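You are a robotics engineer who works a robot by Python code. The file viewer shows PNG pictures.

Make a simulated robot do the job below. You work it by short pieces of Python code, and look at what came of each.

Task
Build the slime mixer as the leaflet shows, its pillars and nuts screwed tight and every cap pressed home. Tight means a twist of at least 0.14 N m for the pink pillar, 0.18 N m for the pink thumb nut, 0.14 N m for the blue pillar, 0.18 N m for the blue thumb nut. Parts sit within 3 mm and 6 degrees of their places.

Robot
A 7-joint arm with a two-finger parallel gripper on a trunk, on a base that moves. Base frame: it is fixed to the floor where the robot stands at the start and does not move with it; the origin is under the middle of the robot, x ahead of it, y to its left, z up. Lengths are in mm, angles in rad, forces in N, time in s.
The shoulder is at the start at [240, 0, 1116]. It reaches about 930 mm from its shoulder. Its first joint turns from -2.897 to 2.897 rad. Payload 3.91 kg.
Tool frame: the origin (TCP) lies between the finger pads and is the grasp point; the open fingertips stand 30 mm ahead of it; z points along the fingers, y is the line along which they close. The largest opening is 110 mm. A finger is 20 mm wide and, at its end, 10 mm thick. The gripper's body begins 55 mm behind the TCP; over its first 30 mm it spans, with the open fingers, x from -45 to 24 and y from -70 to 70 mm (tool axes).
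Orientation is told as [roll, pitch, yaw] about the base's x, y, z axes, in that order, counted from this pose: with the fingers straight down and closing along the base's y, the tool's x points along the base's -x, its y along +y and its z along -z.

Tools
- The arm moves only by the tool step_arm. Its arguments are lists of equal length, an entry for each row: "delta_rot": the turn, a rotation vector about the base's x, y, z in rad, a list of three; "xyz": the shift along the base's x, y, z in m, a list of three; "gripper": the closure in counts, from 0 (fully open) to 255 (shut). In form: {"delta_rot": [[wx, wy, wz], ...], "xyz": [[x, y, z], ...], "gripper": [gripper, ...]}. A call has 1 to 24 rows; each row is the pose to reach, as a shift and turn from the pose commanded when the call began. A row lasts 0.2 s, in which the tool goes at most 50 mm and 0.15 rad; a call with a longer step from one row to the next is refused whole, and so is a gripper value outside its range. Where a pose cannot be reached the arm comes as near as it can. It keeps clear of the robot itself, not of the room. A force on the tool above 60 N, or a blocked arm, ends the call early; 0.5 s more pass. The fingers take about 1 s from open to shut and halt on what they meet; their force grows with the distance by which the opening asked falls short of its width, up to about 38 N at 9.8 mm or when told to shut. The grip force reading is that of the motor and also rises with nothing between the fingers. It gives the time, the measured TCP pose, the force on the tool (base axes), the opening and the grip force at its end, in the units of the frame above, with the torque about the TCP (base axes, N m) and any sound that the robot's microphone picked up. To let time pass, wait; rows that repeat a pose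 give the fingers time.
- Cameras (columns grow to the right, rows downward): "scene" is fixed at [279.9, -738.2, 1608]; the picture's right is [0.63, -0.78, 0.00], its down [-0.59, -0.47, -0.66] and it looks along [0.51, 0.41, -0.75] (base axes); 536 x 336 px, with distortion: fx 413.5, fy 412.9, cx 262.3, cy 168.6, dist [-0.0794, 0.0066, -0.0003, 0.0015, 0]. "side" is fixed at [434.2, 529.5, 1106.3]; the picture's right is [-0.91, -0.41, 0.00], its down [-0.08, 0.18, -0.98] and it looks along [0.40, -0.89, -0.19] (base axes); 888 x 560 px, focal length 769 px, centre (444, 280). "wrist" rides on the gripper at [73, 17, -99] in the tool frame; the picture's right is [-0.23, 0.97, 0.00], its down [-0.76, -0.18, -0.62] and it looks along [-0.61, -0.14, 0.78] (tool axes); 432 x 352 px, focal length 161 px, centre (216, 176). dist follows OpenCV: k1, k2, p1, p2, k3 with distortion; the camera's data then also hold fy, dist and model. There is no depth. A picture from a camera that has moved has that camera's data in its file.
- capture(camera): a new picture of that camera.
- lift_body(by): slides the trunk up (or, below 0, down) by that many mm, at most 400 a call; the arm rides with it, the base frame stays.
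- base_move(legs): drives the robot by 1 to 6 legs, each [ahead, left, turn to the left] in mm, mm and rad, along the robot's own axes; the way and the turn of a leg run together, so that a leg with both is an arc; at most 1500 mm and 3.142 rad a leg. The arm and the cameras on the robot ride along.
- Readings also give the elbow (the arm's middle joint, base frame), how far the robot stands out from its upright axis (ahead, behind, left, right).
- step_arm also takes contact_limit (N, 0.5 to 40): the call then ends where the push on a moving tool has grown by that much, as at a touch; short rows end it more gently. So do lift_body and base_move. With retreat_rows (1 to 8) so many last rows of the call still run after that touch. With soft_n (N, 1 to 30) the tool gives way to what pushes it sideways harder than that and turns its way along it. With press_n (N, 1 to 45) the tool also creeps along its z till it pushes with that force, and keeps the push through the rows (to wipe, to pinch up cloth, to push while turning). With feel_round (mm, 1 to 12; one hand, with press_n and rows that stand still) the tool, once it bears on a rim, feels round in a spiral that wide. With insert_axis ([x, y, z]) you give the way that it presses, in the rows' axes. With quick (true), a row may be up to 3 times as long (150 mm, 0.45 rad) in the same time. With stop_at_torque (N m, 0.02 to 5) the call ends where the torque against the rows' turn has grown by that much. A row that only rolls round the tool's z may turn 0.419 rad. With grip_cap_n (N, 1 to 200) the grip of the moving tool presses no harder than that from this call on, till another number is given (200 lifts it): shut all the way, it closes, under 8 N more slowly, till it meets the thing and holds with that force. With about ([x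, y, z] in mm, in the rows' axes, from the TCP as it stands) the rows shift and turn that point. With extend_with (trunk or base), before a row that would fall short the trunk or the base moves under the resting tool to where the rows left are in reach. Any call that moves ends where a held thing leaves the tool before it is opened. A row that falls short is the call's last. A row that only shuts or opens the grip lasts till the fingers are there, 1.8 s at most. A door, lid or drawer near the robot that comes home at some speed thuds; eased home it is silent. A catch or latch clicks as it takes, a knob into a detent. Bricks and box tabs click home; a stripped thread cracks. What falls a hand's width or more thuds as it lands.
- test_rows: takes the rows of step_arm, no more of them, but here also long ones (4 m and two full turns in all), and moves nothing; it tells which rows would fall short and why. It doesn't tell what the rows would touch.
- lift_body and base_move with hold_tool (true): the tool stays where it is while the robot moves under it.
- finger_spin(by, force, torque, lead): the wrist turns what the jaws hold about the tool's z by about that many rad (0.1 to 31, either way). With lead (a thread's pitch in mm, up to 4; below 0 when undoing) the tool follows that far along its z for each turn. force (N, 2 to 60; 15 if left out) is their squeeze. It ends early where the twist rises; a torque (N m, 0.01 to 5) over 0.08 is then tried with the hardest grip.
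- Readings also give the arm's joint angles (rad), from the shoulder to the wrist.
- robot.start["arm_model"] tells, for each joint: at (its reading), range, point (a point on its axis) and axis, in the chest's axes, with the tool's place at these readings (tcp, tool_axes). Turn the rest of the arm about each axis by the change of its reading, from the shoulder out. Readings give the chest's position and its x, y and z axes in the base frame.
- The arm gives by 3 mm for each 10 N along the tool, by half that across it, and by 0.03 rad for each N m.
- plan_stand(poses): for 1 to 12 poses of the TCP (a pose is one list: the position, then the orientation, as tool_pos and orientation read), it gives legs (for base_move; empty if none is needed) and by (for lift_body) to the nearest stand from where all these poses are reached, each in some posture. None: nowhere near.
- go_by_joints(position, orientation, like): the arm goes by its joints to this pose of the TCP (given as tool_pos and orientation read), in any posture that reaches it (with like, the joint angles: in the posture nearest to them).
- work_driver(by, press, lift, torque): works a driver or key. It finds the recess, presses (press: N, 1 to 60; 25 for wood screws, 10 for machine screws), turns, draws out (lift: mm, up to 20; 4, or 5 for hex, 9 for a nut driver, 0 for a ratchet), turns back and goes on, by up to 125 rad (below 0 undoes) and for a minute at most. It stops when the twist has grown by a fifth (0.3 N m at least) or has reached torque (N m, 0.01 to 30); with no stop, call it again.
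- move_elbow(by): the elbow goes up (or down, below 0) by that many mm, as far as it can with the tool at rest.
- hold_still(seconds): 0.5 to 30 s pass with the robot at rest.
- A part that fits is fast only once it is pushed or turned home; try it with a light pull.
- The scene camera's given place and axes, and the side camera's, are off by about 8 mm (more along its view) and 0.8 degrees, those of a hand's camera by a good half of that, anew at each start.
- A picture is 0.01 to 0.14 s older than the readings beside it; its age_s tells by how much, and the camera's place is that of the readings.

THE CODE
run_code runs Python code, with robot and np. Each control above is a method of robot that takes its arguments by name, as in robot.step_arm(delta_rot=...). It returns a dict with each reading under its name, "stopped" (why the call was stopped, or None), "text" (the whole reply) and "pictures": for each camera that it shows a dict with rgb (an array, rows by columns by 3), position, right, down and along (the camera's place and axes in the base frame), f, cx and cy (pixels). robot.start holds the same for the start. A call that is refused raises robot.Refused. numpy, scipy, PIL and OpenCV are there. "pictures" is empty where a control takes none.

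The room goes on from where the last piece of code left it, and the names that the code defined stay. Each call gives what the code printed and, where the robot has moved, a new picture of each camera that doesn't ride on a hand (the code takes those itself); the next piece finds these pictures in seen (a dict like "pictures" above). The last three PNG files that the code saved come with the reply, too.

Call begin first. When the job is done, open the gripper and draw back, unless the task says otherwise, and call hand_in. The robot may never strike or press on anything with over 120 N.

Request:
begin()

```text
The code runs in /workdir/runs/start0.
clock: 0.0
tool_pos: [636.9, 124.1, 1085.8]
orientation: [-0.002, 0.0, 0.001]
ft_force: [-0.1, -0.6, -0.1]
torque: [-0.02, 0.02, 0.02]
grip_width: 109.9
finger_force: 0.1
joint angles: [-1.34, 1.805, 1.248, 1.99, 1.22, 1.759, 2.421]
elbow: [350.7, 330.5, 1210.3]
trunk travel left (down, up): [-631.0, 51.0]
robot x, y, heading: [-1.1, -3.7, -0.001]
stands out: [689.0, 340.0, 403.0, 340.0]
chest position: [140.2, 0.2, 1116.6]
chest axes: [[1.0, 0.0, 0.0], [0.0, 1.0, 0.0], [0.0, 0.0, 1.0]]
at 0 s; pictures: scene, side
```

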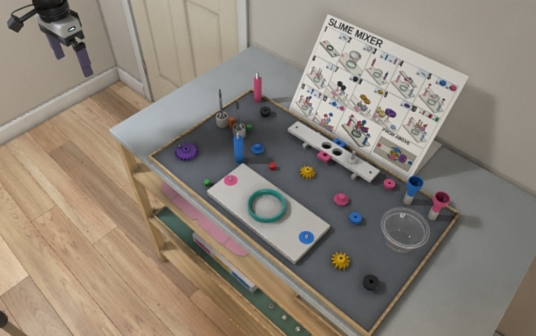

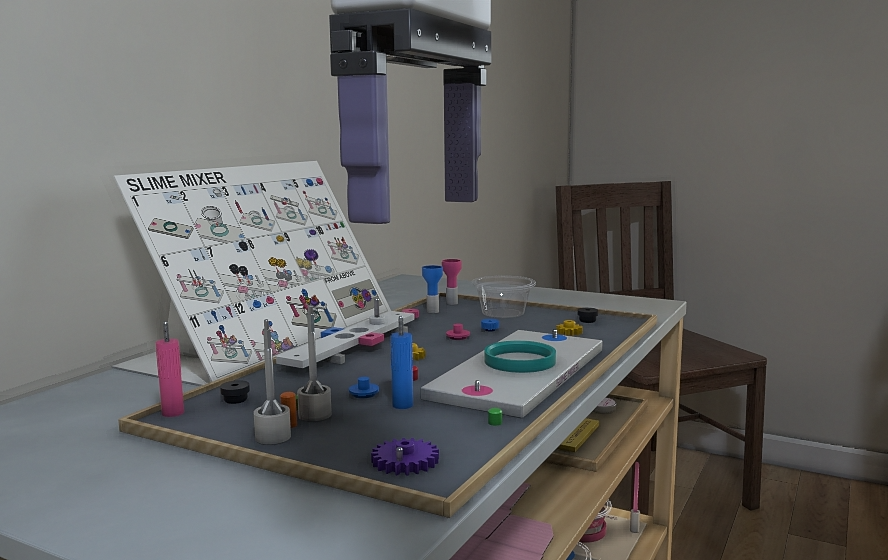

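```python
import json
s=robot.start
for k,v in s.items():
    if k!='pictures': print(k, v)
for k,p in s['pictures'].items():
    print(k,{a:b for a,b in p.items() if a!='rgb'})
r=robot.capture(camera='wrist')
print(r.keys())
print(r['text'])
p=r['pictures']['wrist']
print({a:b for a,b in p.items() if a!='rgb'})
from PIL import Image
Image.fromarray(p['rgb']).resize((864,704),Image.LANCZOS).save('w.png')
Image.fromarray(s['pictures']['scene']['rgb']).resize((1608,1008),Image.LANCZOS).save('s.png')
Image.fromarray(s['pictures']['side']['rgb']).resize((1776,1120),Image.LANCZOS).save('d.png')
```

```text
stopped None
text clock: 0.0
tool_pos: [636.9, 124.1, 1085.8]
orientation: [-0.002, 0.0, 0.001]
ft_force: [-0.1, -0.6, -0.1]
torque: [-0.02, 0.02, 0.02]
grip_width: 109.9
finger_force: 0.1
joint angles: [-1.34, 1.805, 1.248, 1.99, 1.22, 1.759, 2.421]
elbow: [350.7, 330.5, 1210.3]
trunk travel left (down, up): [-631.0, 51.0]
robot x, y, heading: [-1.1, -3.7, -0.001]
stands out: [689.0, 340.0, 403.0, 340.0]
chest position: [140.2, 0.2, 1116.6]
chest axes: [[1.0, 0.0, 0.0], [0.0, 1.0, 0.0], [0.0, 0.0, 1.0]]
clock 0.0
tool_pos [636.9, 124.1, 1085.8]
orientation [-0.002, 0.0, 0.001]
ft_force [-0.1, -0.6, -0.1]
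torque [-0.02, 0.02, 0.02]
grip_width 109.9
finger_force 0.1
joint angles [-1.34, 1.805, 1.248, 1.99, 1.22, 1.759, 2.421]
elbow [350.7, 330.5, 1210.3]
trunk travel left (down, up) [-631.0, 51.0]
robot x, y, heading [-1.1, -3.7, -0.001]
stands out [689.0, 340.0, 403.0, 340.0]
chest position [140.2, 0.2, 1116.6]
chest axes [[1.0, 0.0, 0.0], [0.0, 1.0, 0.0], [0.0, 0.0, 1.0]]
arm_model {'at': [-1.34041, 1.80484, 1.24739, 1.9888, 1.21999, 1.76016, 2.42095], 'range': [[-2.86234, 2.86234], [-1.15192, 2.16421], [-2.56563, 2.56563], [0.03491, 2.56563], [-2.86234, 2.86234], [-2.00713, 2.00713], [-3.00197, 3.00197]], 'point': [[100.0, 0.0, 100.0], [100.0, 0.0, 0.0], [124.0, 102.3, 25.1], [212.0, 330.7, 94.4], [317.1, 282.5, 128.0], [497.8, 123.9, 174.1], [497.8, 123.9, 104.1]], 'axis': [[0.0, 0.0, -1.0], [0.9736, -0.2284, 0.0], [0.2222, 0.947, 0.232], [0.3596, 0.1416, -0.9223], [0.738, -0.648, 0.1883], [0.6598, 0.7515, 0.0], [0.0001, -0.0001, -1.0]], 'slides': [False, False, False, False, False, False, False], 'tcp': [497.8, 123.9, -30.9], 'tool_axes': [[-1.0, -0.0001, -0.0001], [-0.0001, 1.0, -0.0001], [0.0001, -0.0001, -1.0]]}
scene {'position': array([ 279.9, -738.2, 1608. ]), 'right': array([ 0.6258, -0.78  ,  0.    ]), 'down': array([-0.5878, -0.4716, -0.6573]), 'along': array([ 0.5127,  0.4113, -0.7536]), 'f': 413.5, 'cx': 262.3, 'cy': 168.6, 'fy': 412.9, 'dist': array([-0.0794,  0.0066, -0.0003,  0.0015,  0.    ]), 'model': 'radial', 'age_s': 0.013}
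wrist {'position': array([ 565.1,  140.7, 1182.5]), 'right': array([ 2.268e-01,  9.740e-01, -9.000e-04]), 'down': array([ 0.7619, -0.1769,  0.6232]), 'along': array([ 0.6068, -0.142 , -0.7821]), 'f': 160.6, 'cx': 216.0, 'cy': 176.0, 'age_s': 0.016}
side {'position': array([ 434.2,  529.5, 1106.3]), 'right': array([-0.9117, -0.4108,  0.    ]), 'down': array([-0.0795,  0.1765, -0.9811]), 'along': array([ 0.403 , -0.8945, -0.1936]), 'f': 769.3, 'cx': 444.0, 'cy': 280.0, 'age_s': 0.041}
dict_keys(['stopped', 'text', 'taken', 'pictures'])
taken
{'position': array([ 565.1,  140.7, 1182.5]), 'right': array([ 2.268e-01,  9.740e-01, -9.000e-04]), 'down': array([ 0.7619, -0.1769,  0.6232]), 'along': array([ 0.6068, -0.142 , -0.7821]), 'f': 160.6, 'cx': 216.0, 'cy': 176.0, 'age_s': 0.016}
at 0 s; pictures: w.png, s.png, d.png
```

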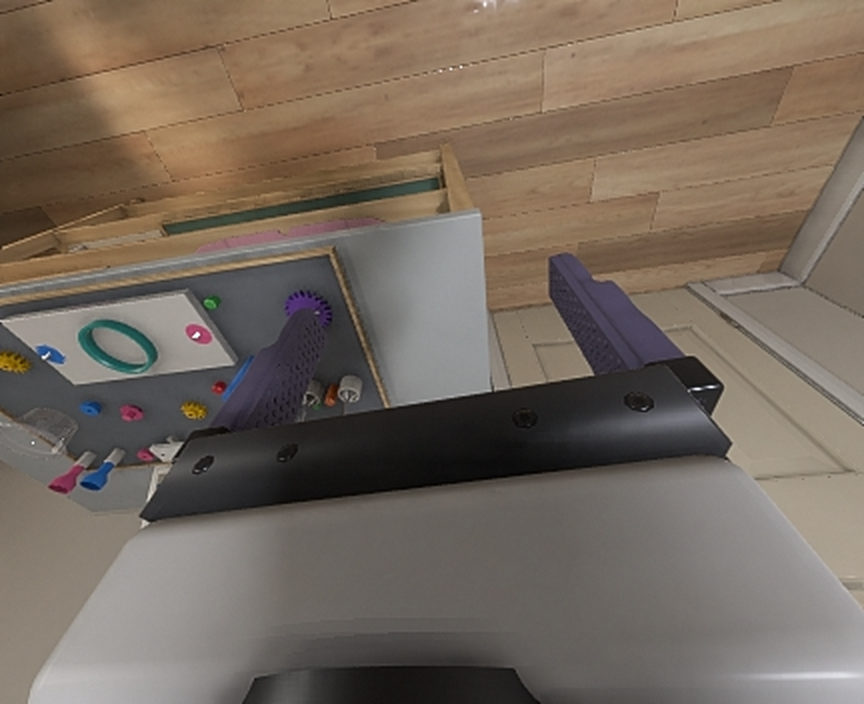

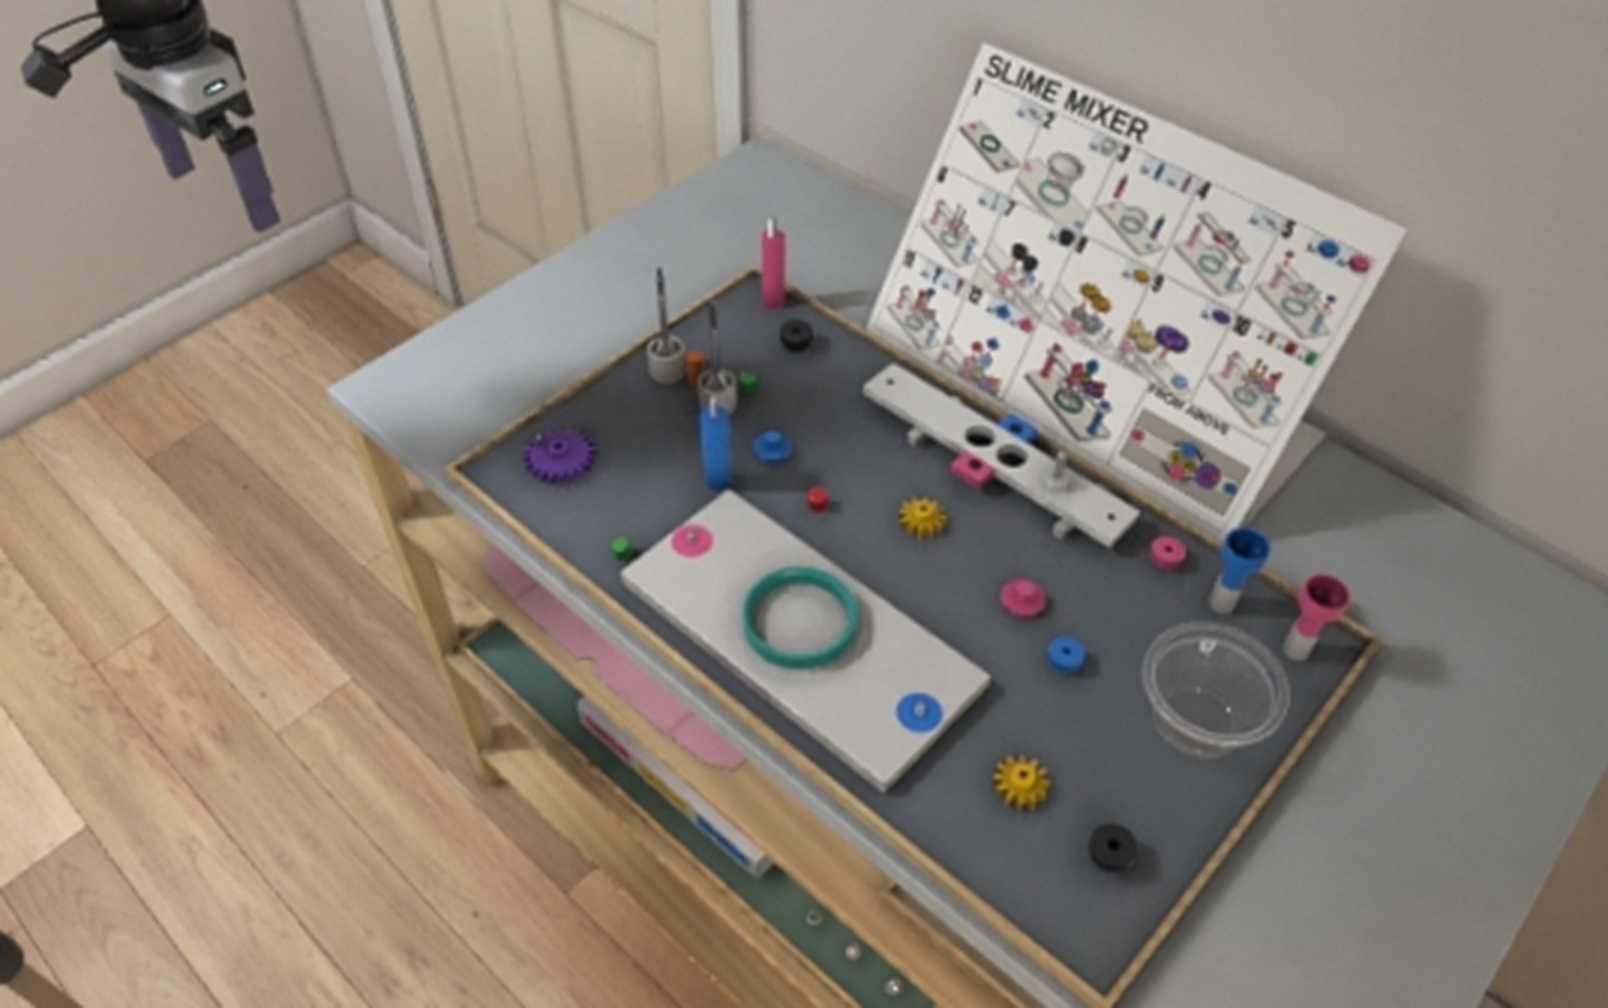

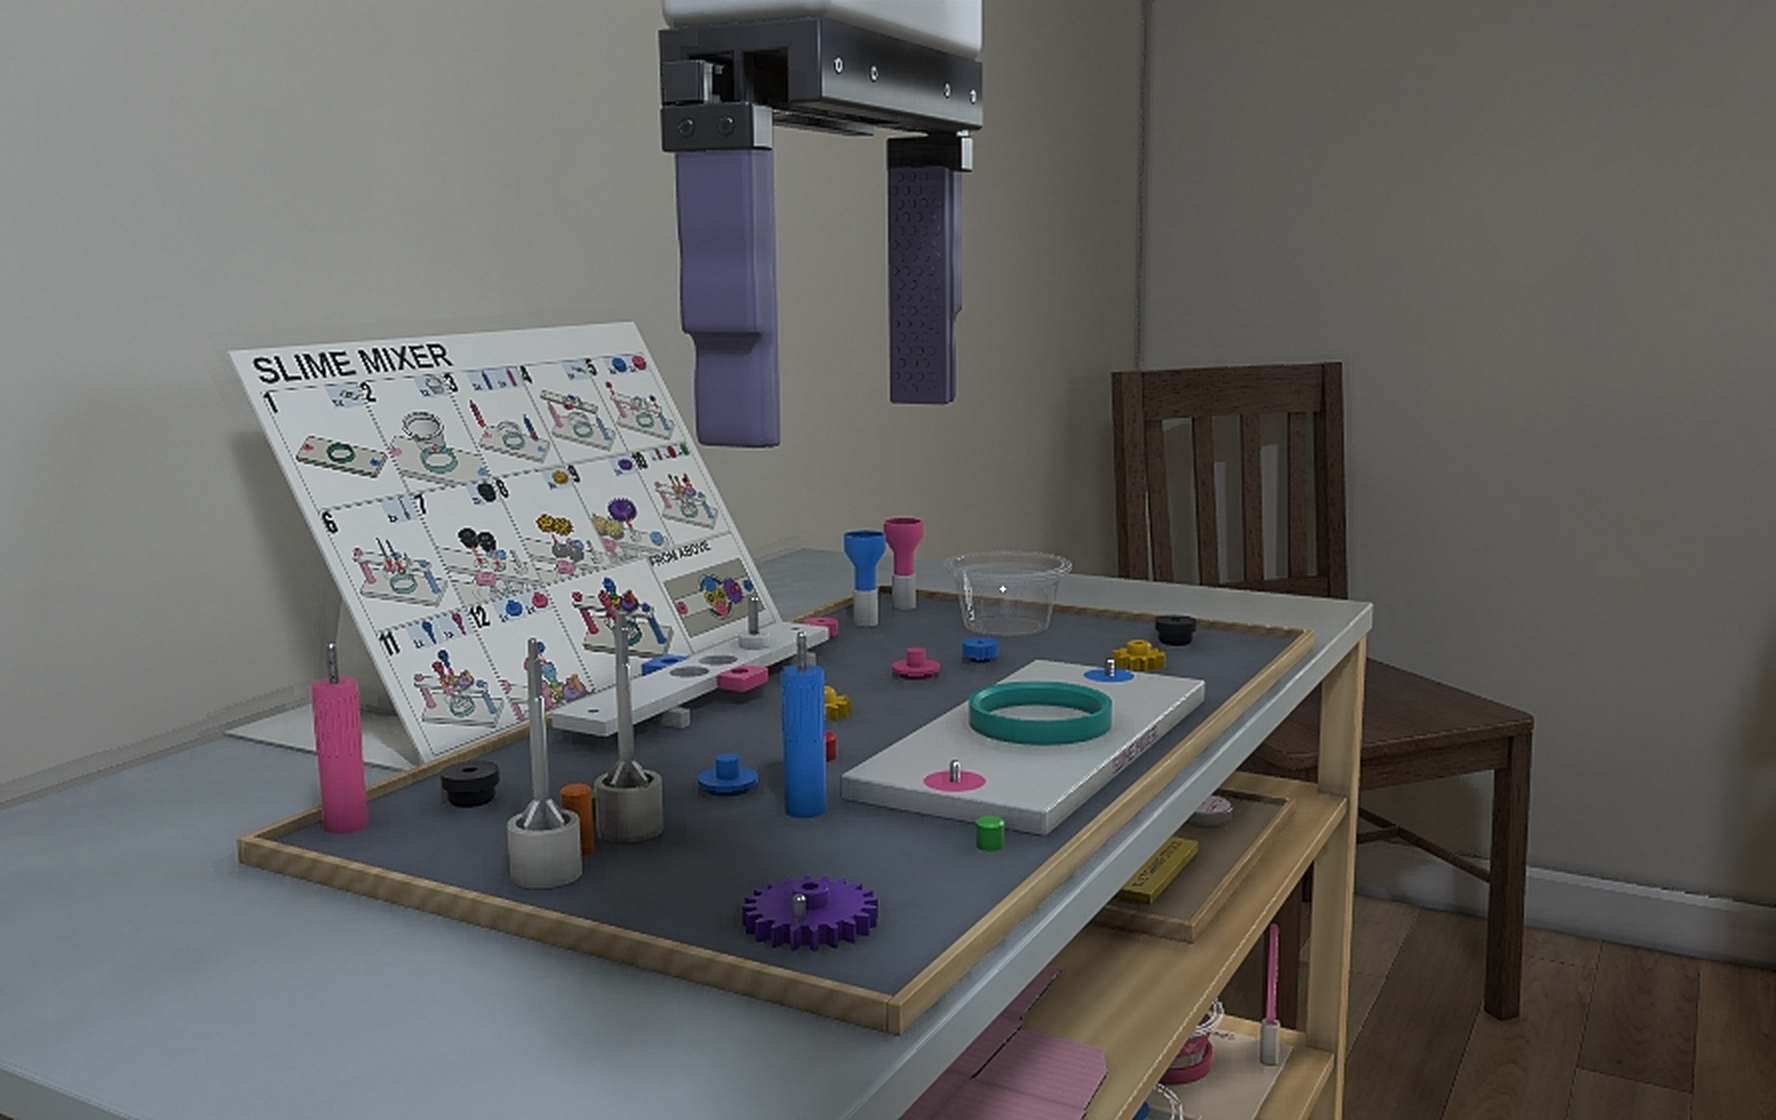

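```python
import cv2, time
from scipy.spatial.transform import Rotation as Rot
from PIL import Image, ImageDraw
np.set_printoptions(precision=2,suppress=True,linewidth=150)
def camR(p): return np.array([p['right'],p['down'],p['along']],float)
def camK(p): return np.array([[p['f'],0,p['cx']],[0,p.get('fy',p['f']),p['cy']],[0,0,1.]])
def ray(p,u,v):
    if 'dist' in p:
        x,y=cv2.undistortPoints(np.array([[[u,v]]],float),camK(p),np.array(p['dist'],float)).ravel()
    else: x,y=(u-p['cx'])/p['f'],(v-p['cy'])/p['f']
    d=camR(p).T@np.array([x,y,1.]); return np.array(p['position'],float),d/np.linalg.norm(d)
def proj(p,X):
    X=np.atleast_2d(np.array(X,float)); c=(X-p['position'])@camR(p).T
    if 'dist' in p:
        uv,_=cv2.projectPoints(c,np.zeros(3),np.zeros(3),camK(p),np.array(p['dist'],float)); uv=uv.reshape(-1,2)
    else: uv=c[:,:2]/c[:,2:]*p['f']+[p['cx'],p['cy']]
    return uv if len(uv)>1 else uv[0]
def onz(p,u,v,z):
    o,d=ray(p,u,v); return o+d*(z-o[2])/d[2]
def tri(obs):
    A=np.zeros((3,3));b=np.zeros(3);rs=[]
    for p,u,v in obs:
        o,d=ray(p,u,v);M=np.eye(3)-np.outer(d,d);A+=M;b+=M@o;rs.append((o,M))
    X=np.linalg.solve(A,b); return X,np.array([np.linalg.norm(M@(X-o)) for o,M in rs])
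S0=s['pictures']['scene'];D0=s['pictures']['side']
pts={'tray_near_left':((449,467),(895,1000)),'tray_far_left':((755,270),(240,838)),'tray_far_right':((1381,639),(880,588)),'pinkstud':((691,535),(955,762)),'bluestud':((920,705),(1110,660)),
'pinkpillar_top':((772,220),(331,645)),'bluepillar_top':((714,398),(802,633)),'leafTL':((983,43),(230,350)),'leafTR':((1406,231),(634,322)),'leafBL':((868,326),(428,762)),
'purple':((558,445),(810,886)),'bluefunnel':((1245,548),(865,533)),'pinkfunnel':((1324,594),(903,520)),'beat1':((660,268),(533,640)),'beat2':((713,305),(620,610)),'base_c1':((622,573),(1045,815)),'base_c2':((729,491),(843,775)),'base_c3':((990,679),(1040,660)),'base_c4':((885,779),(1204,681)),'tablecorner':((331,389),(0,0))}
for k,(a,b) in pts.items():
    X,e=tri([(S0,a[0]/3,a[1]/3),(D0,b[0]/2,b[1]/2)]);print(k,X,e)
```

```text
tray_near_left [680.44 -26.61 794.06] [1.14 1.14]
tray_far_left [1081.59  -52.99  789.15] [6.07 6.07]
tray_far_right [1020.84 -757.95  798.86] [2.04 2.04]
pinkstud [ 746.3  -263.42  817.32] [2.92 2.92]
bluestud [ 725.69 -507.89  822.05] [1.89 1.89]
pinkpillar_top [1053.1  -100.16  890.3 ] [5.61 5.61]
bluepillar_top [ 824.72 -224.94  894.13] [3.65 3.65]
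leafTL [1228.72 -209.06 1041.4 ] [6.5 6.5]
leafTR [1192.91 -622.73 1044.14] [7.01 7.01]
leafBL [1080.71 -201.63  788.86] [3.86 3.86]
purple [754.98 -93.65 806.31] [1.61 1.61]
bluefunnel [ 976.62 -637.51  871.49] [6.06 6.06]
pinkfunnel [ 971.15 -704.95  872.86] [5.76 5.76]
beat1 [907.73 -88.7  912.49] [3.66 3.66]
beat2 [ 900.81 -158.78  912.59] [5.59 5.59]
base_c1 [ 685.23 -239.37  804.13] [0.58 0.58]
base_c2 [ 811.44 -248.51  804.85] [2.78 2.78]
base_c3 [ 786.06 -532.57  809.13] [2.36 2.36]
base_c4 [ 662.48 -521.27  811.55] [0.17 0.17]
tablecorner [ 699.    175.44 1013.37] [193.85 193.85]
at 0 s; pictures: none, as the robot has not moved
```

```python
for k,(u,v) in {'tablecorner':(331,389),'edge2':(1030,1000),'traynr':(1108,1003)}.items(): print(k,onz(S0,u/3,v/3,780))
for k,(u,v) in {'tablecorner_r':(1373,603),'edge2':(850,1110)}.items(): print(k,onz(D0,u/2,v/2,780))
for k,(u,v) in {'leg':(490,780)}.items(): print(k,onz(S0,u/3,v/3,0))
print(robot.plan_stand(poses=[[1050,-100,830,0,0,0],[970,-705,830,0,0,0],[700,-700,810,0,0,0],[750,-90,810,0,0,0],[735,-385,1050,0,0,0]]))
```

```text
tablecorner [682.28 156.88 780.  ]
edge2 [ 603.65 -685.34  780.  ]
traynr [ 633.96 -727.48  780.  ]
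tablecorner_r [ 601.6  -974.98  780.  ]
edge2 [672.25  37.18 780.  ]
leg [690.66 144.78   0.  ]
{'stopped': None, 'text': 'legs: [[300.0, -300.0, 0.0]]\nby: -100.0', 'legs': [[300.0, -300.0, 0.0]], 'by': -100.0, 'pictures': {}}
at 0 s; pictures: scene, side
```

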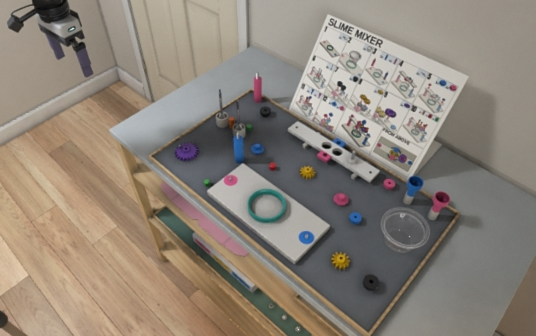

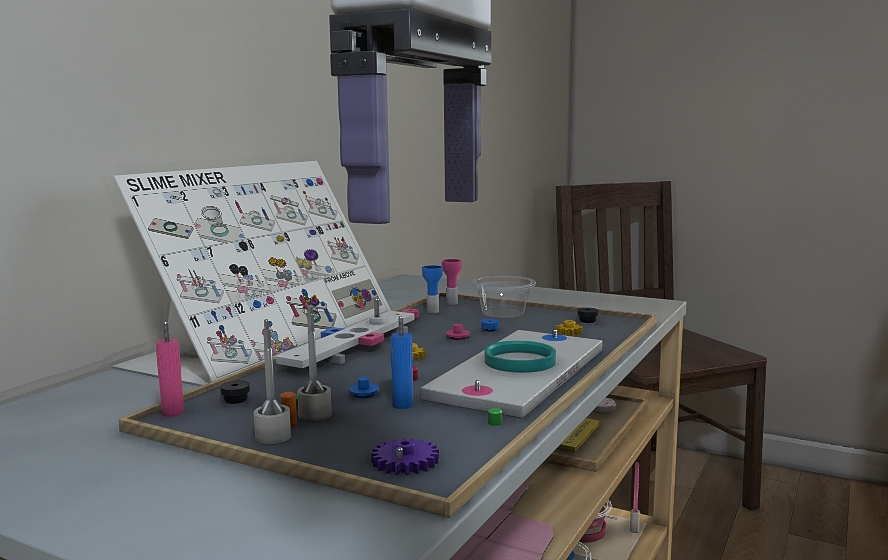

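```python
r=robot.base_move(legs=[[100,-378,0],[100,0,0]])
print(r['text'])
```

```text
clock: 4.7
tool_pos: [840.6, -257.7, 1086.1]
orientation: [0.002, -0.001, -0.005]
ft_force: [-0.5, 1.1, -0.1]
torque: [-0.01, -0.03, 0.01]
grip_width: 109.9
finger_force: 0.0
joint angles: [-1.34, 1.805, 1.248, 1.99, 1.22, 1.759, 2.421]
elbow: [553.8, -49.3, 1210.1]
trunk travel left (down, up): [-631.0, 51.0]
robot x, y, heading: [204.8, -380.0, -0.008]
stands out: [689.0, 340.0, 403.0, 340.0]
chest position: [342.7, -379.2, 1116.8]
chest axes: [[1.0, -0.0028, 0.0005], [0.0028, 1.0, 0.0], [-0.0005, 0.0, 1.0]]
at 5 s; pictures: scene, side
```

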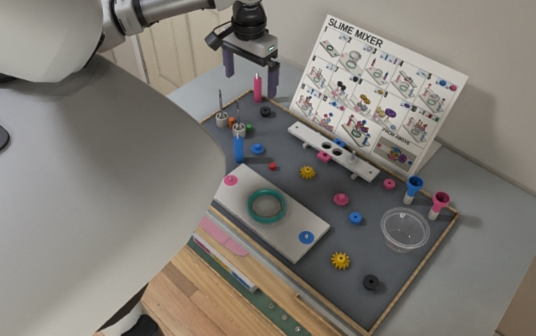

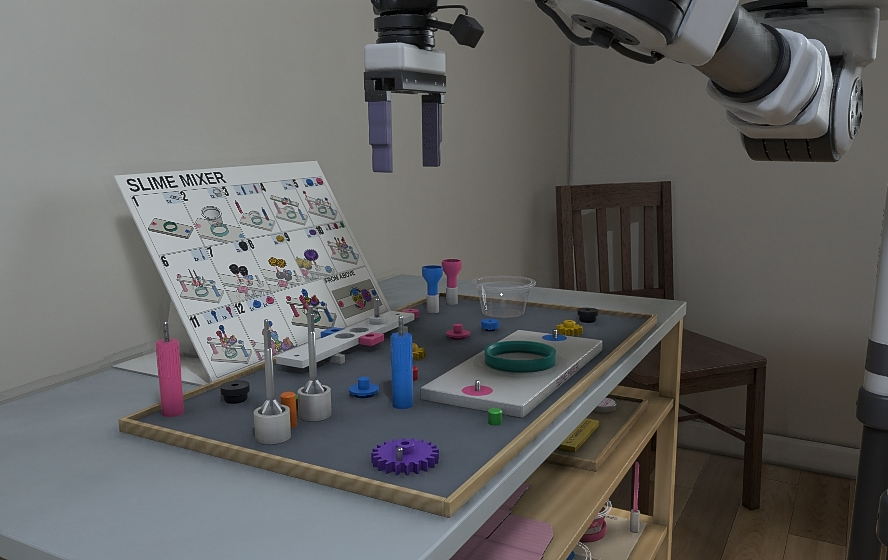

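```python
R0=np.diag([-1.,1,-1])
def Rof(o): return Rot.from_euler('xyz',o).as_matrix()@R0
def oof(R): return Rot.from_matrix(R@R0).as_euler('xyz')
def Ryaw(yaw,pitch=0,roll=0): return Rof([roll,pitch,yaw])
class St: pass
G=St(); G.p=np.array(r['tool_pos']); G.R=Rof(r['orientation']); G.g=0; G.last=r
LOG=[]
def brief(r):
    ks=['tool_pos','orientation','ft_force','torque','grip_width','finger_force']
    known=set(ks)|{'clock','joint angles','elbow','trunk travel left (down, up)','robot x, y, heading','stands out','chest position','chest axes'}
    extra=[l for l in r['text'].split('\n') if l.split(':')[0] not in known]
    return ' '.join(f"{k}={r.get(k)}" for k in ks)+f" j7={r['joint angles'][6]}"+(' STOP:'+str(r['stopped']) if r['stopped'] else '')+(' | '+' | '.join(extra) if extra else '')
def sync(r=None):
    r=r or G.last; G.p=np.array(r['tool_pos'],float); G.R=Rof(r['orientation'])
def rows_to(p,R,step=30,astep=0.12,n=None):
    d=np.array(p,float)-G.p; w=Rot.from_matrix(R@G.R.T).as_rotvec()
    n=n or max(1,int(np.ceil(max(np.linalg.norm(d)/step,np.linalg.norm(w)/astep))))
    return d,w,n
def mv(p=None,R=None,g=None,step=30,astep=0.12,hold=0,v=True,**kw):
    p=G.p.copy() if p is None else np.array(p,float); R=G.R if R is None else R
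    if g is not None: G.g=g
    while True:
        d,w,n=rows_to(p,R,step,astep)
        m=min(n,24-hold); fr=[(i+1)/n for i in range(m)]
        if m==n: fr+= [1.0]*hold
        r=robot.step_arm(delta_rot=[(w*f).tolist() for f in fr],xyz=[(d*f/1000).tolist() for f in fr],gripper=[G.g]*len(fr),**kw)
        G.last=r
        G.p=G.p+d*fr[-1]; G.R=Rot.from_rotvec(w*fr[-1]).as_matrix()@G.R
        if r['stopped'] or 'press_n' in kw or 'soft_n' in kw:
            sync(r); break
        if np.linalg.norm(G.p-r['tool_pos'])>6: print('!! far from commanded',G.p); sync(r); break
        if m==n: break
    if v: print(brief(r),' err',np.array(r['tool_pos'])-G.p)
    return r
def test(p,R):
    d,w,n=rows_to(p,R,60,0.3); n=min(n,24); fr=[(i+1)/n for i in range(n)]
    t=robot.test_rows(delta_rot=[(w*f).tolist() for f in fr],xyz=[(d*f/1000).tolist() for f in fr],gripper=[G.g]*n)
    return t['text']
PICS={}
def cap(name=None,cam='wrist'):
    p=robot.capture(camera=cam)['pictures'][cam]; p['tool_pos']=np.array(G.last['tool_pos']); p['tool_o']=np.array(G.last['orientation']); p['cmd_p']=G.p.copy(); p['cmd_R']=G.R.copy()
    if name: PICS[name]=p
    return p
def show(p,fn='w.png',box=None,k=3,marks=None):
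    im=Image.fromarray(p['rgb'] if isinstance(p,dict) else p)
    box=box or (0,0,im.width,im.height)
    im=im.crop(box); im=im.resize((int(im.width*k),int(im.height*k)),Image.BICUBIC)
    if marks is not None:
        dr=ImageDraw.Draw(im)
        for u,v in marks:
            x,y=(u+.5-box[0])*k,(v+.5-box[1])*k; dr.ellipse([x-1.5,y-1.5,x+1.5,y+1.5],fill=(255,255,0))
    im.save(fn)
Rl=Ryaw(-0.087,-1.0)
print(Rl)
print(test([1030,-400,1050],Rl))
```

```text
[[-0.54  0.09  0.84]
 [ 0.05  1.   -0.07]
 [-0.84  0.   -0.54]]
every row is in reach
at 5 s; pictures: scene, side
```

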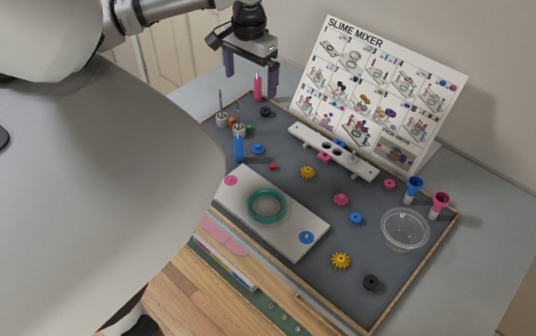

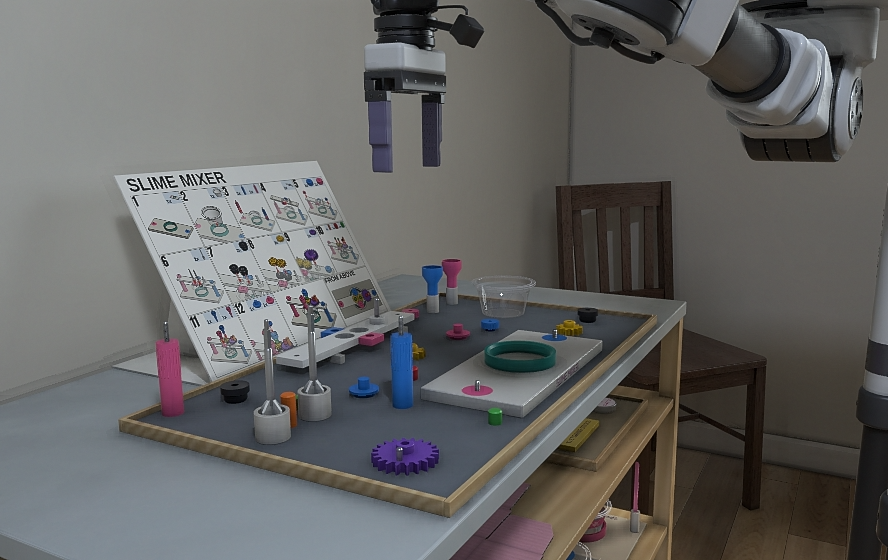

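```python
mv([1030,-400,1040],Rl)
p=cap('L0'); show(np.rot90(p['rgb'],2),k=3)
print(G.last['joint angles'],G.last['elbow'])
```

```text
tool_pos=[1029.9, -396.0, 1040.0] orientation=[-0.004, -1.0, -0.087] ft_force=[0.4, 0.1, -0.9] torque=[0.0, -0.02, -0.01] grip_width=109.9 finger_force=0.0 j7=1.983 | joints allow a turn about the tool's z of: [1.571, -5.76]  err [-0.1  4.   0. ]
[-1.054, 1.564, 1.497, 2.11, 2.423, 1.115, 1.983] [651.7, -86.0, 1126.2]
at 7 s; pictures: scene, side, w.png
```

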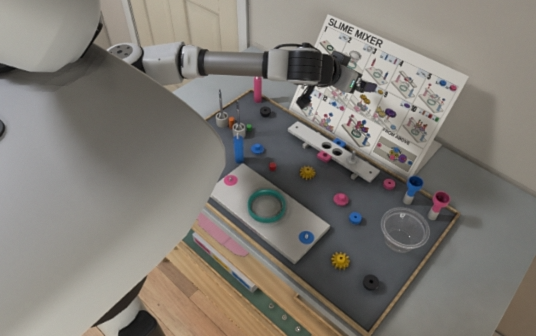

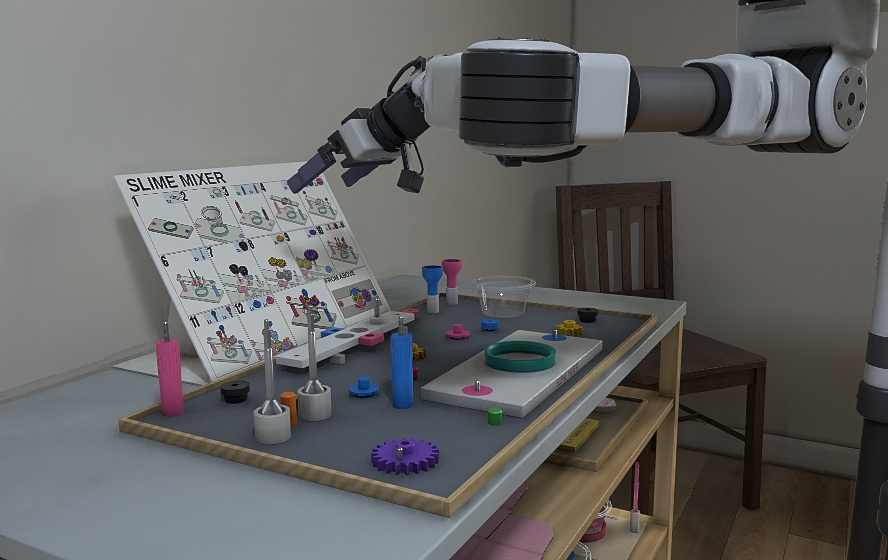

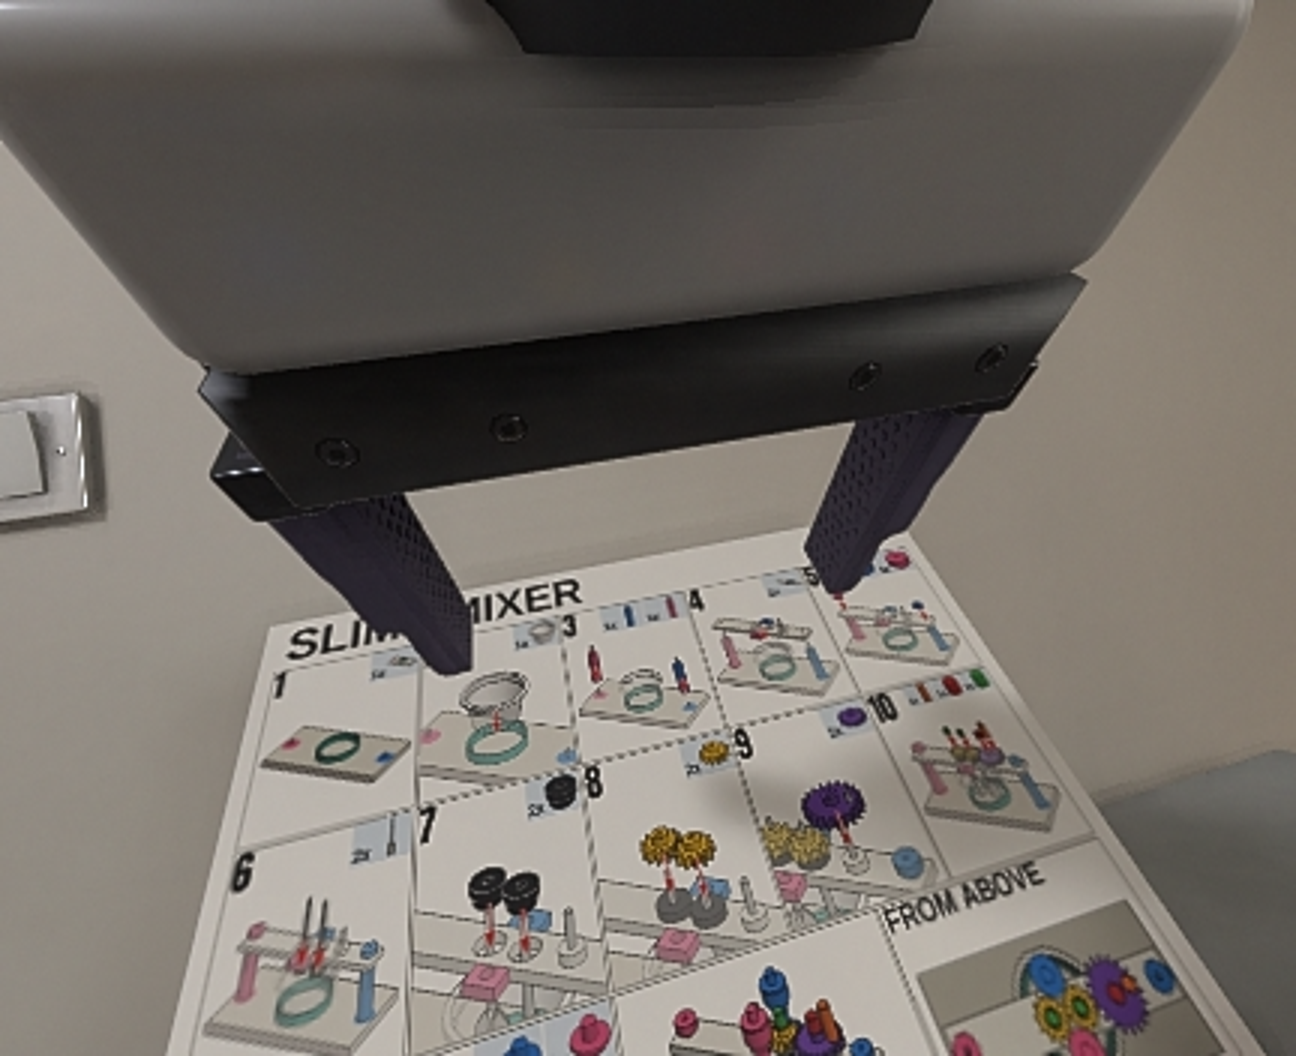

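```python
X,e=tri([(S0,983/3,43/3),(D0,115,175),(PICS['L0'],432-268/3,352-628/3)]);print(X,e)
X2,e=tri([(S0,983/3,43/3),(PICS['L0'],432-268/3,352-628/3)]);print(X2,e)
TL=np.array([1228.7,-209,1041.4]);TR=np.array([1192.9,-622.7,1044.1]);BL=np.array([1080.7,-197,788.9])
ex=(TR-TL)/np.linalg.norm(TR-TL); ey=BL-TL; ey-=ex*(ey@ex); H=np.linalg.norm(ey); ey/=H; nl=np.cross(ey,ex); print(ex,ey,nl,H)
def rect(p,O,ex,ey,x0,x1,y0,y1,k=4):
    xs=np.arange(x0,x1,1/k);ys=np.arange(y0,y1,1/k);XX,YY=np.meshgrid(xs,ys)
    P=O+XX[...,None]*ex+YY[...,None]*ey
    uv=proj(p,P.reshape(-1,3)).reshape(len(ys),len(xs),2).astype(np.float32)
    return cv2.remap(p['rgb'],uv[...,0],uv[...,1],cv2.INTER_CUBIC)
def leafpose(a,b,clear,R):
    # camera's z-parallel ray hits leaflet point (a,b)
    tgt=TL+ex*a+ey*b
    z=R[:,2]
    cam=tgt-z*130
    tcp=cam-R@np.array([60,17,-99.])
    tips=[tcp+R@np.array([sx*10,sy*65,30]) for sx in(-1,1) for sy in (-1,1)]
    dmin=min((t-TL)@nl for t in tips)
    return tcp+z*(dmin-clear)/(-(z@nl))
outs=[]
for i,(a,b) in enumerate([(130,85),(290,85)]):
    q=leafpose(a,b,30,Rl); print(q,test(q,Rl))
```

```text
[1229.96 -210.52 1041.44] [6.78 6.5  1.99]
[1217.11 -217.62 1041.49] [1.17 1.17]
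[-0.09 -1.    0.01] [-0.51  0.04 -0.86] [-0.86  0.08  0.51] 292.92242778334173
[1152.54 -350.42 1053.5 ] every row is in reach
[1138.74 -509.82 1054.54] every row is in reach
at 7 s; pictures: scene, side
```

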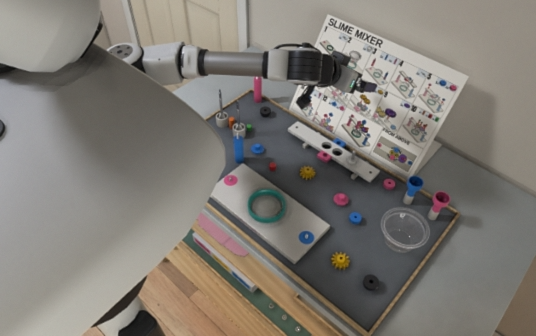

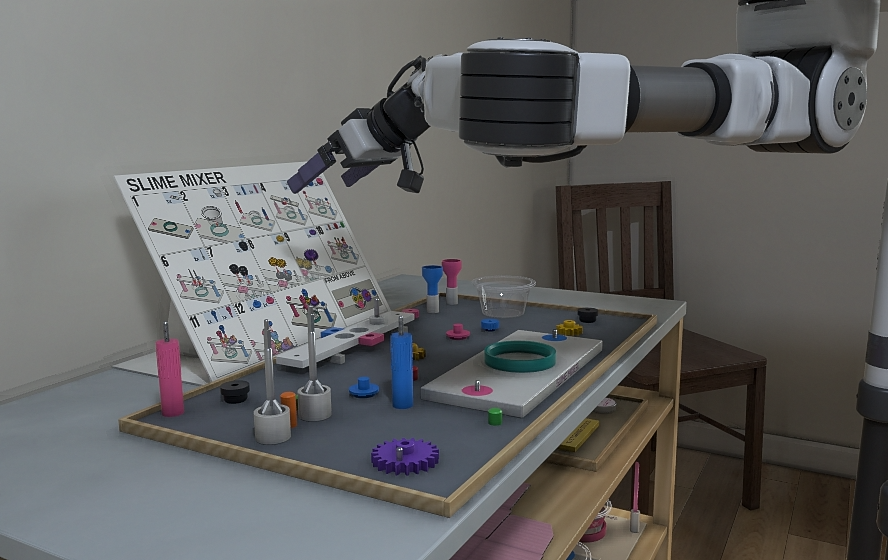

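```python
TL=TL+np.array([-8,-5,0])
def capavg(name=None,n=4,cam='wrist'):
    ps=[cap(None,cam) for i in range(n)]
    p=ps[0]; p['rgb']=np.clip(np.mean([q['rgb'].astype(float) for q in ps],0)+.5,0,255).astype(np.uint8)
    if name: PICS[name]=p
    return p
for nm,(a,b) in {'La':(200,95),'Lb':(330,95),'Lc':(330,175),'Ld':(200,175),'Le':(90,175)}.items():
    q=leafpose(a,b,28,Rl); mv(q,Rl); p=capavg(nm); print(p['position'])
def stack(ims,axis=1): 
    return np.concatenate(ims,axis)
Image.fromarray(rect(PICS['La'],TL,ex,ey,80,330,20,130,6)).save('a.png')
Image.fromarray(rect(PICS['Lb'],TL,ex,ey,230,420,20,130,7)).save('b.png')
Image.fromarray(rect(PICS['Lc'],TL,ex,ey,230,420,100,220,7)).save('c.png')
```

```text
tool_pos=[1135.2, -423.1, 1041.5] orientation=[-0.004, -1.0, -0.087] ft_force=[0.1, -0.2, 0.4] torque=[0.01, 0.01, 0.03] grip_width=109.9 finger_force=0.1 j7=2.077 | joints allow a turn about the tool's z of: [1.396, -5.76]  err [ 0.07  1.82 -2.75]
[1015.1 -394.3 1032.7]
tool_pos=[1122.8, -553.1, 1044.5] orientation=[-0.002, -1.0, -0.087] ft_force=[0.5, -0.6, 0.3] torque=[0.0, 0.01, 0.02] grip_width=109.9 finger_force=0.2 j7=1.911 | joints allow a turn about the tool's z of: [1.571, -5.411]  err [-1.12  1.34 -0.6 ]
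[1002.6 -523.7 1035.4]
tool_pos=[1085.1, -550.0, 975.8] orientation=[-0.006, -1.003, -0.086] ft_force=[-0.2, 0.2, 0.3] torque=[-0.01, 0.0, 0.0] grip_width=109.9 finger_force=0.0 j7=1.794 | joints allow a turn about the tool's z of: [1.92, -5.236]  err [ 1.62  1.39 -0.34]
[ 964.7 -520.9  967.8]
tool_pos=[1097.1, -420.4, 972.1] orientation=[-0.007, -1.003, -0.086] ft_force=[-0.3, -0.3, -0.2] torque=[0.0, -0.01, 0.02] grip_width=109.9 finger_force=0.1 j7=1.934 | joints allow a turn about the tool's z of: [1.92, -5.76]  err [ 2.41  1.47 -3.19]
[ 976.1 -391.4  963.6]
tool_pos=[1108.4, -313.2, 975.7] orientation=[-0.005, -1.0, -0.088] ft_force=[0.1, 0.4, 0.0] torque=[0.01, 0.03, -0.03] grip_width=109.9 finger_force=0.1 j7=2.117 | joints allow a turn about the tool's z of: [1.92, -6.109]  err [ 4.23 -0.91  1.12]
[ 988.  -284.7  968. ]
at 14 s; pictures: scene, side, a.png, b.png, c.png
```

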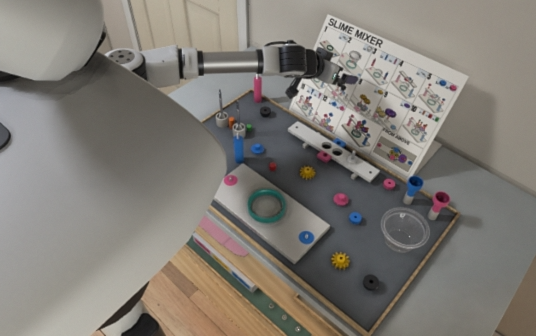

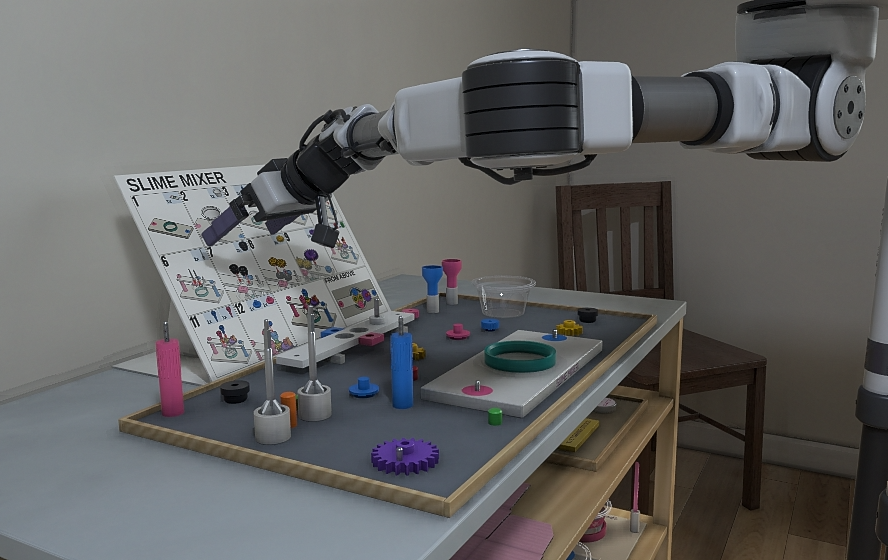

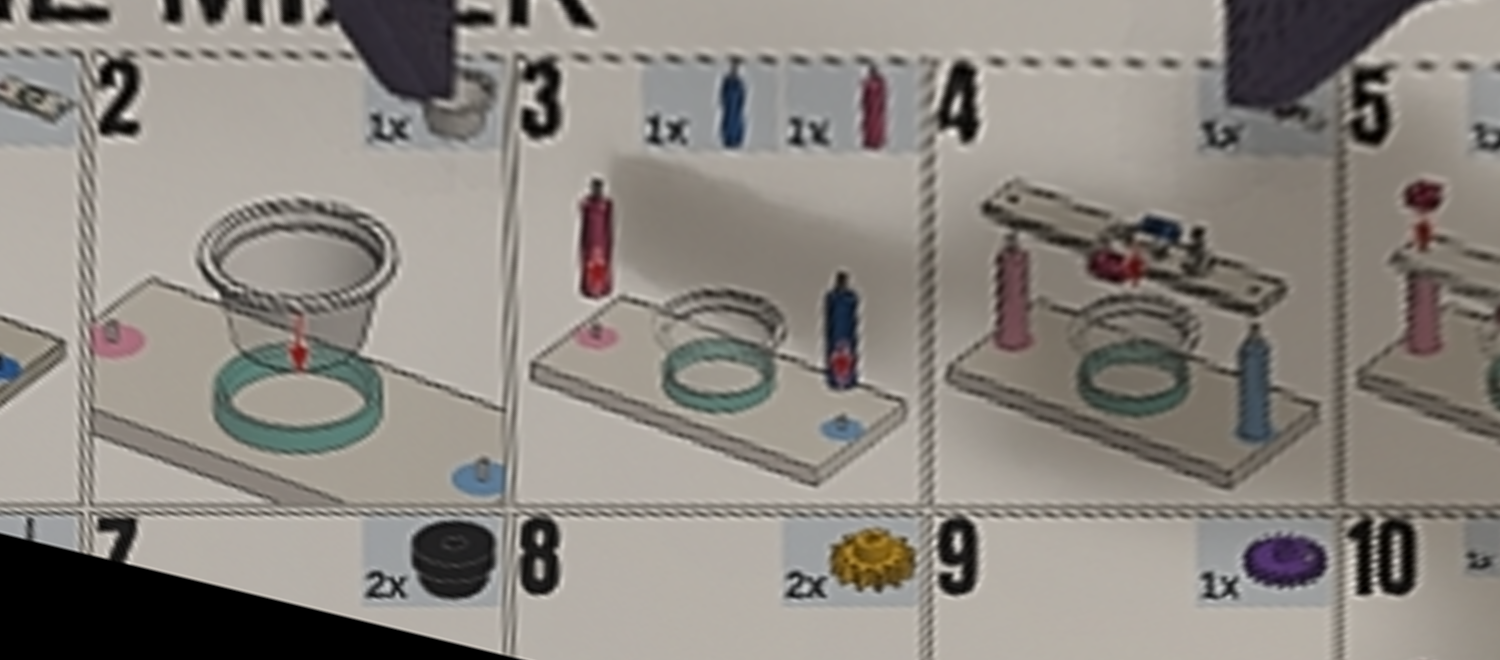

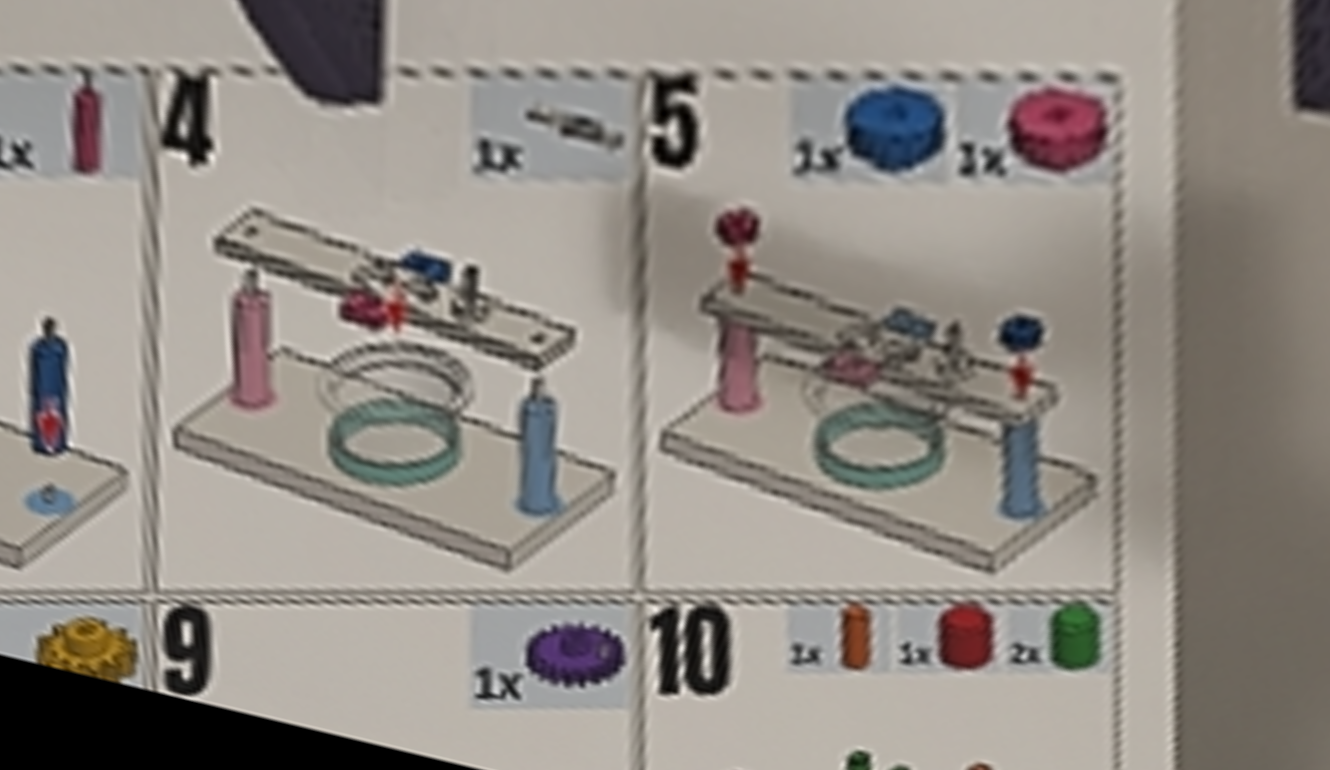

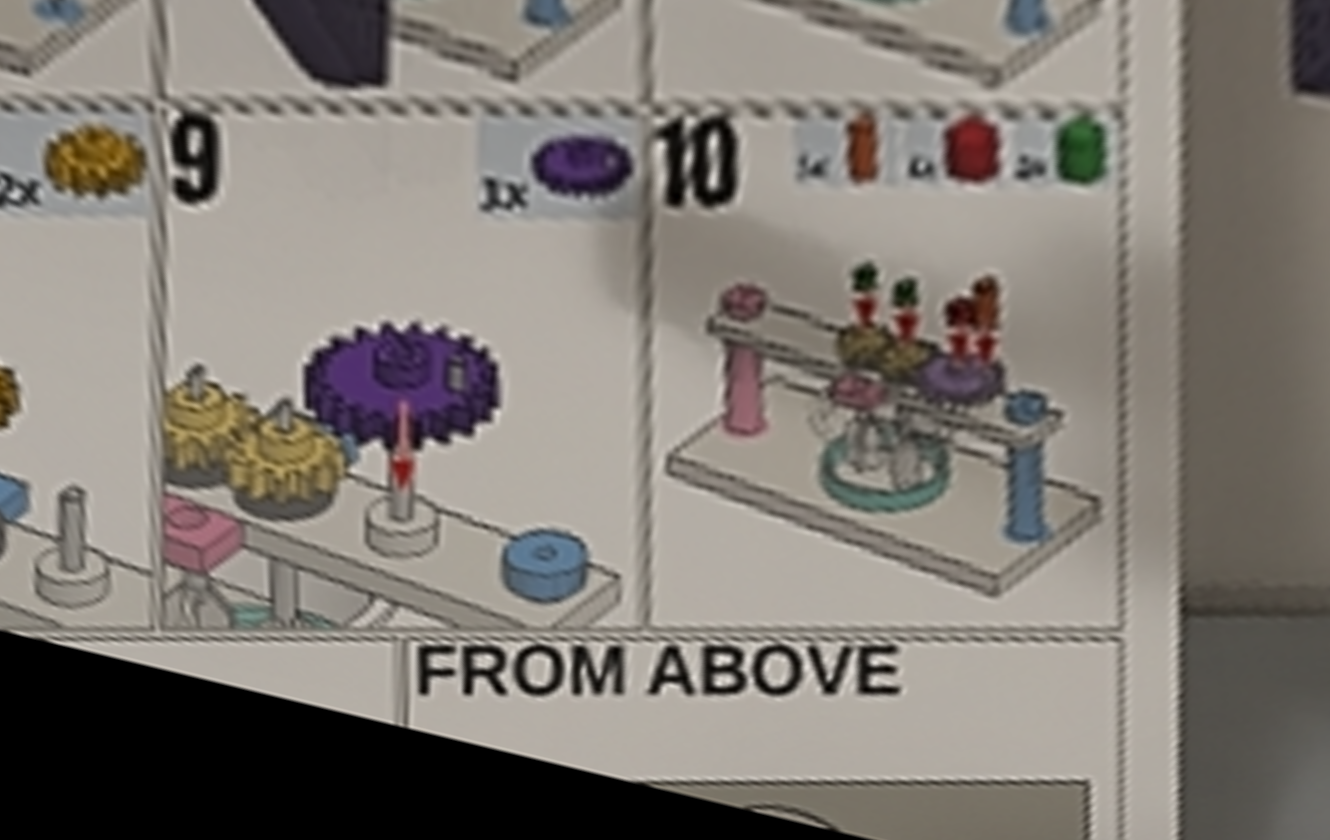

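```python
Image.fromarray(rect(PICS['Ld'],TL,ex,ey,90,310,100,210,7)).save('a.png')
Image.fromarray(rect(PICS['Le'],TL,ex,ey,10,180,100,210,8)).save('b.png')
Rl2=Ryaw(-0.087,-0.75)
for a in (90,200,330):
    q=leafpose(a,245,28,Rl2); print(q,q+Rl2@np.array([73,17,-99]))
```

```text
[1076.84 -310.32  930.43] [ 957.88 -282.88  953.11]
[1067.36 -419.91  931.15] [ 948.4  -392.47  953.83]
[1056.15 -549.42  931.99] [ 937.19 -521.98  954.67]
at 14 s; pictures: a.png, b.png
```

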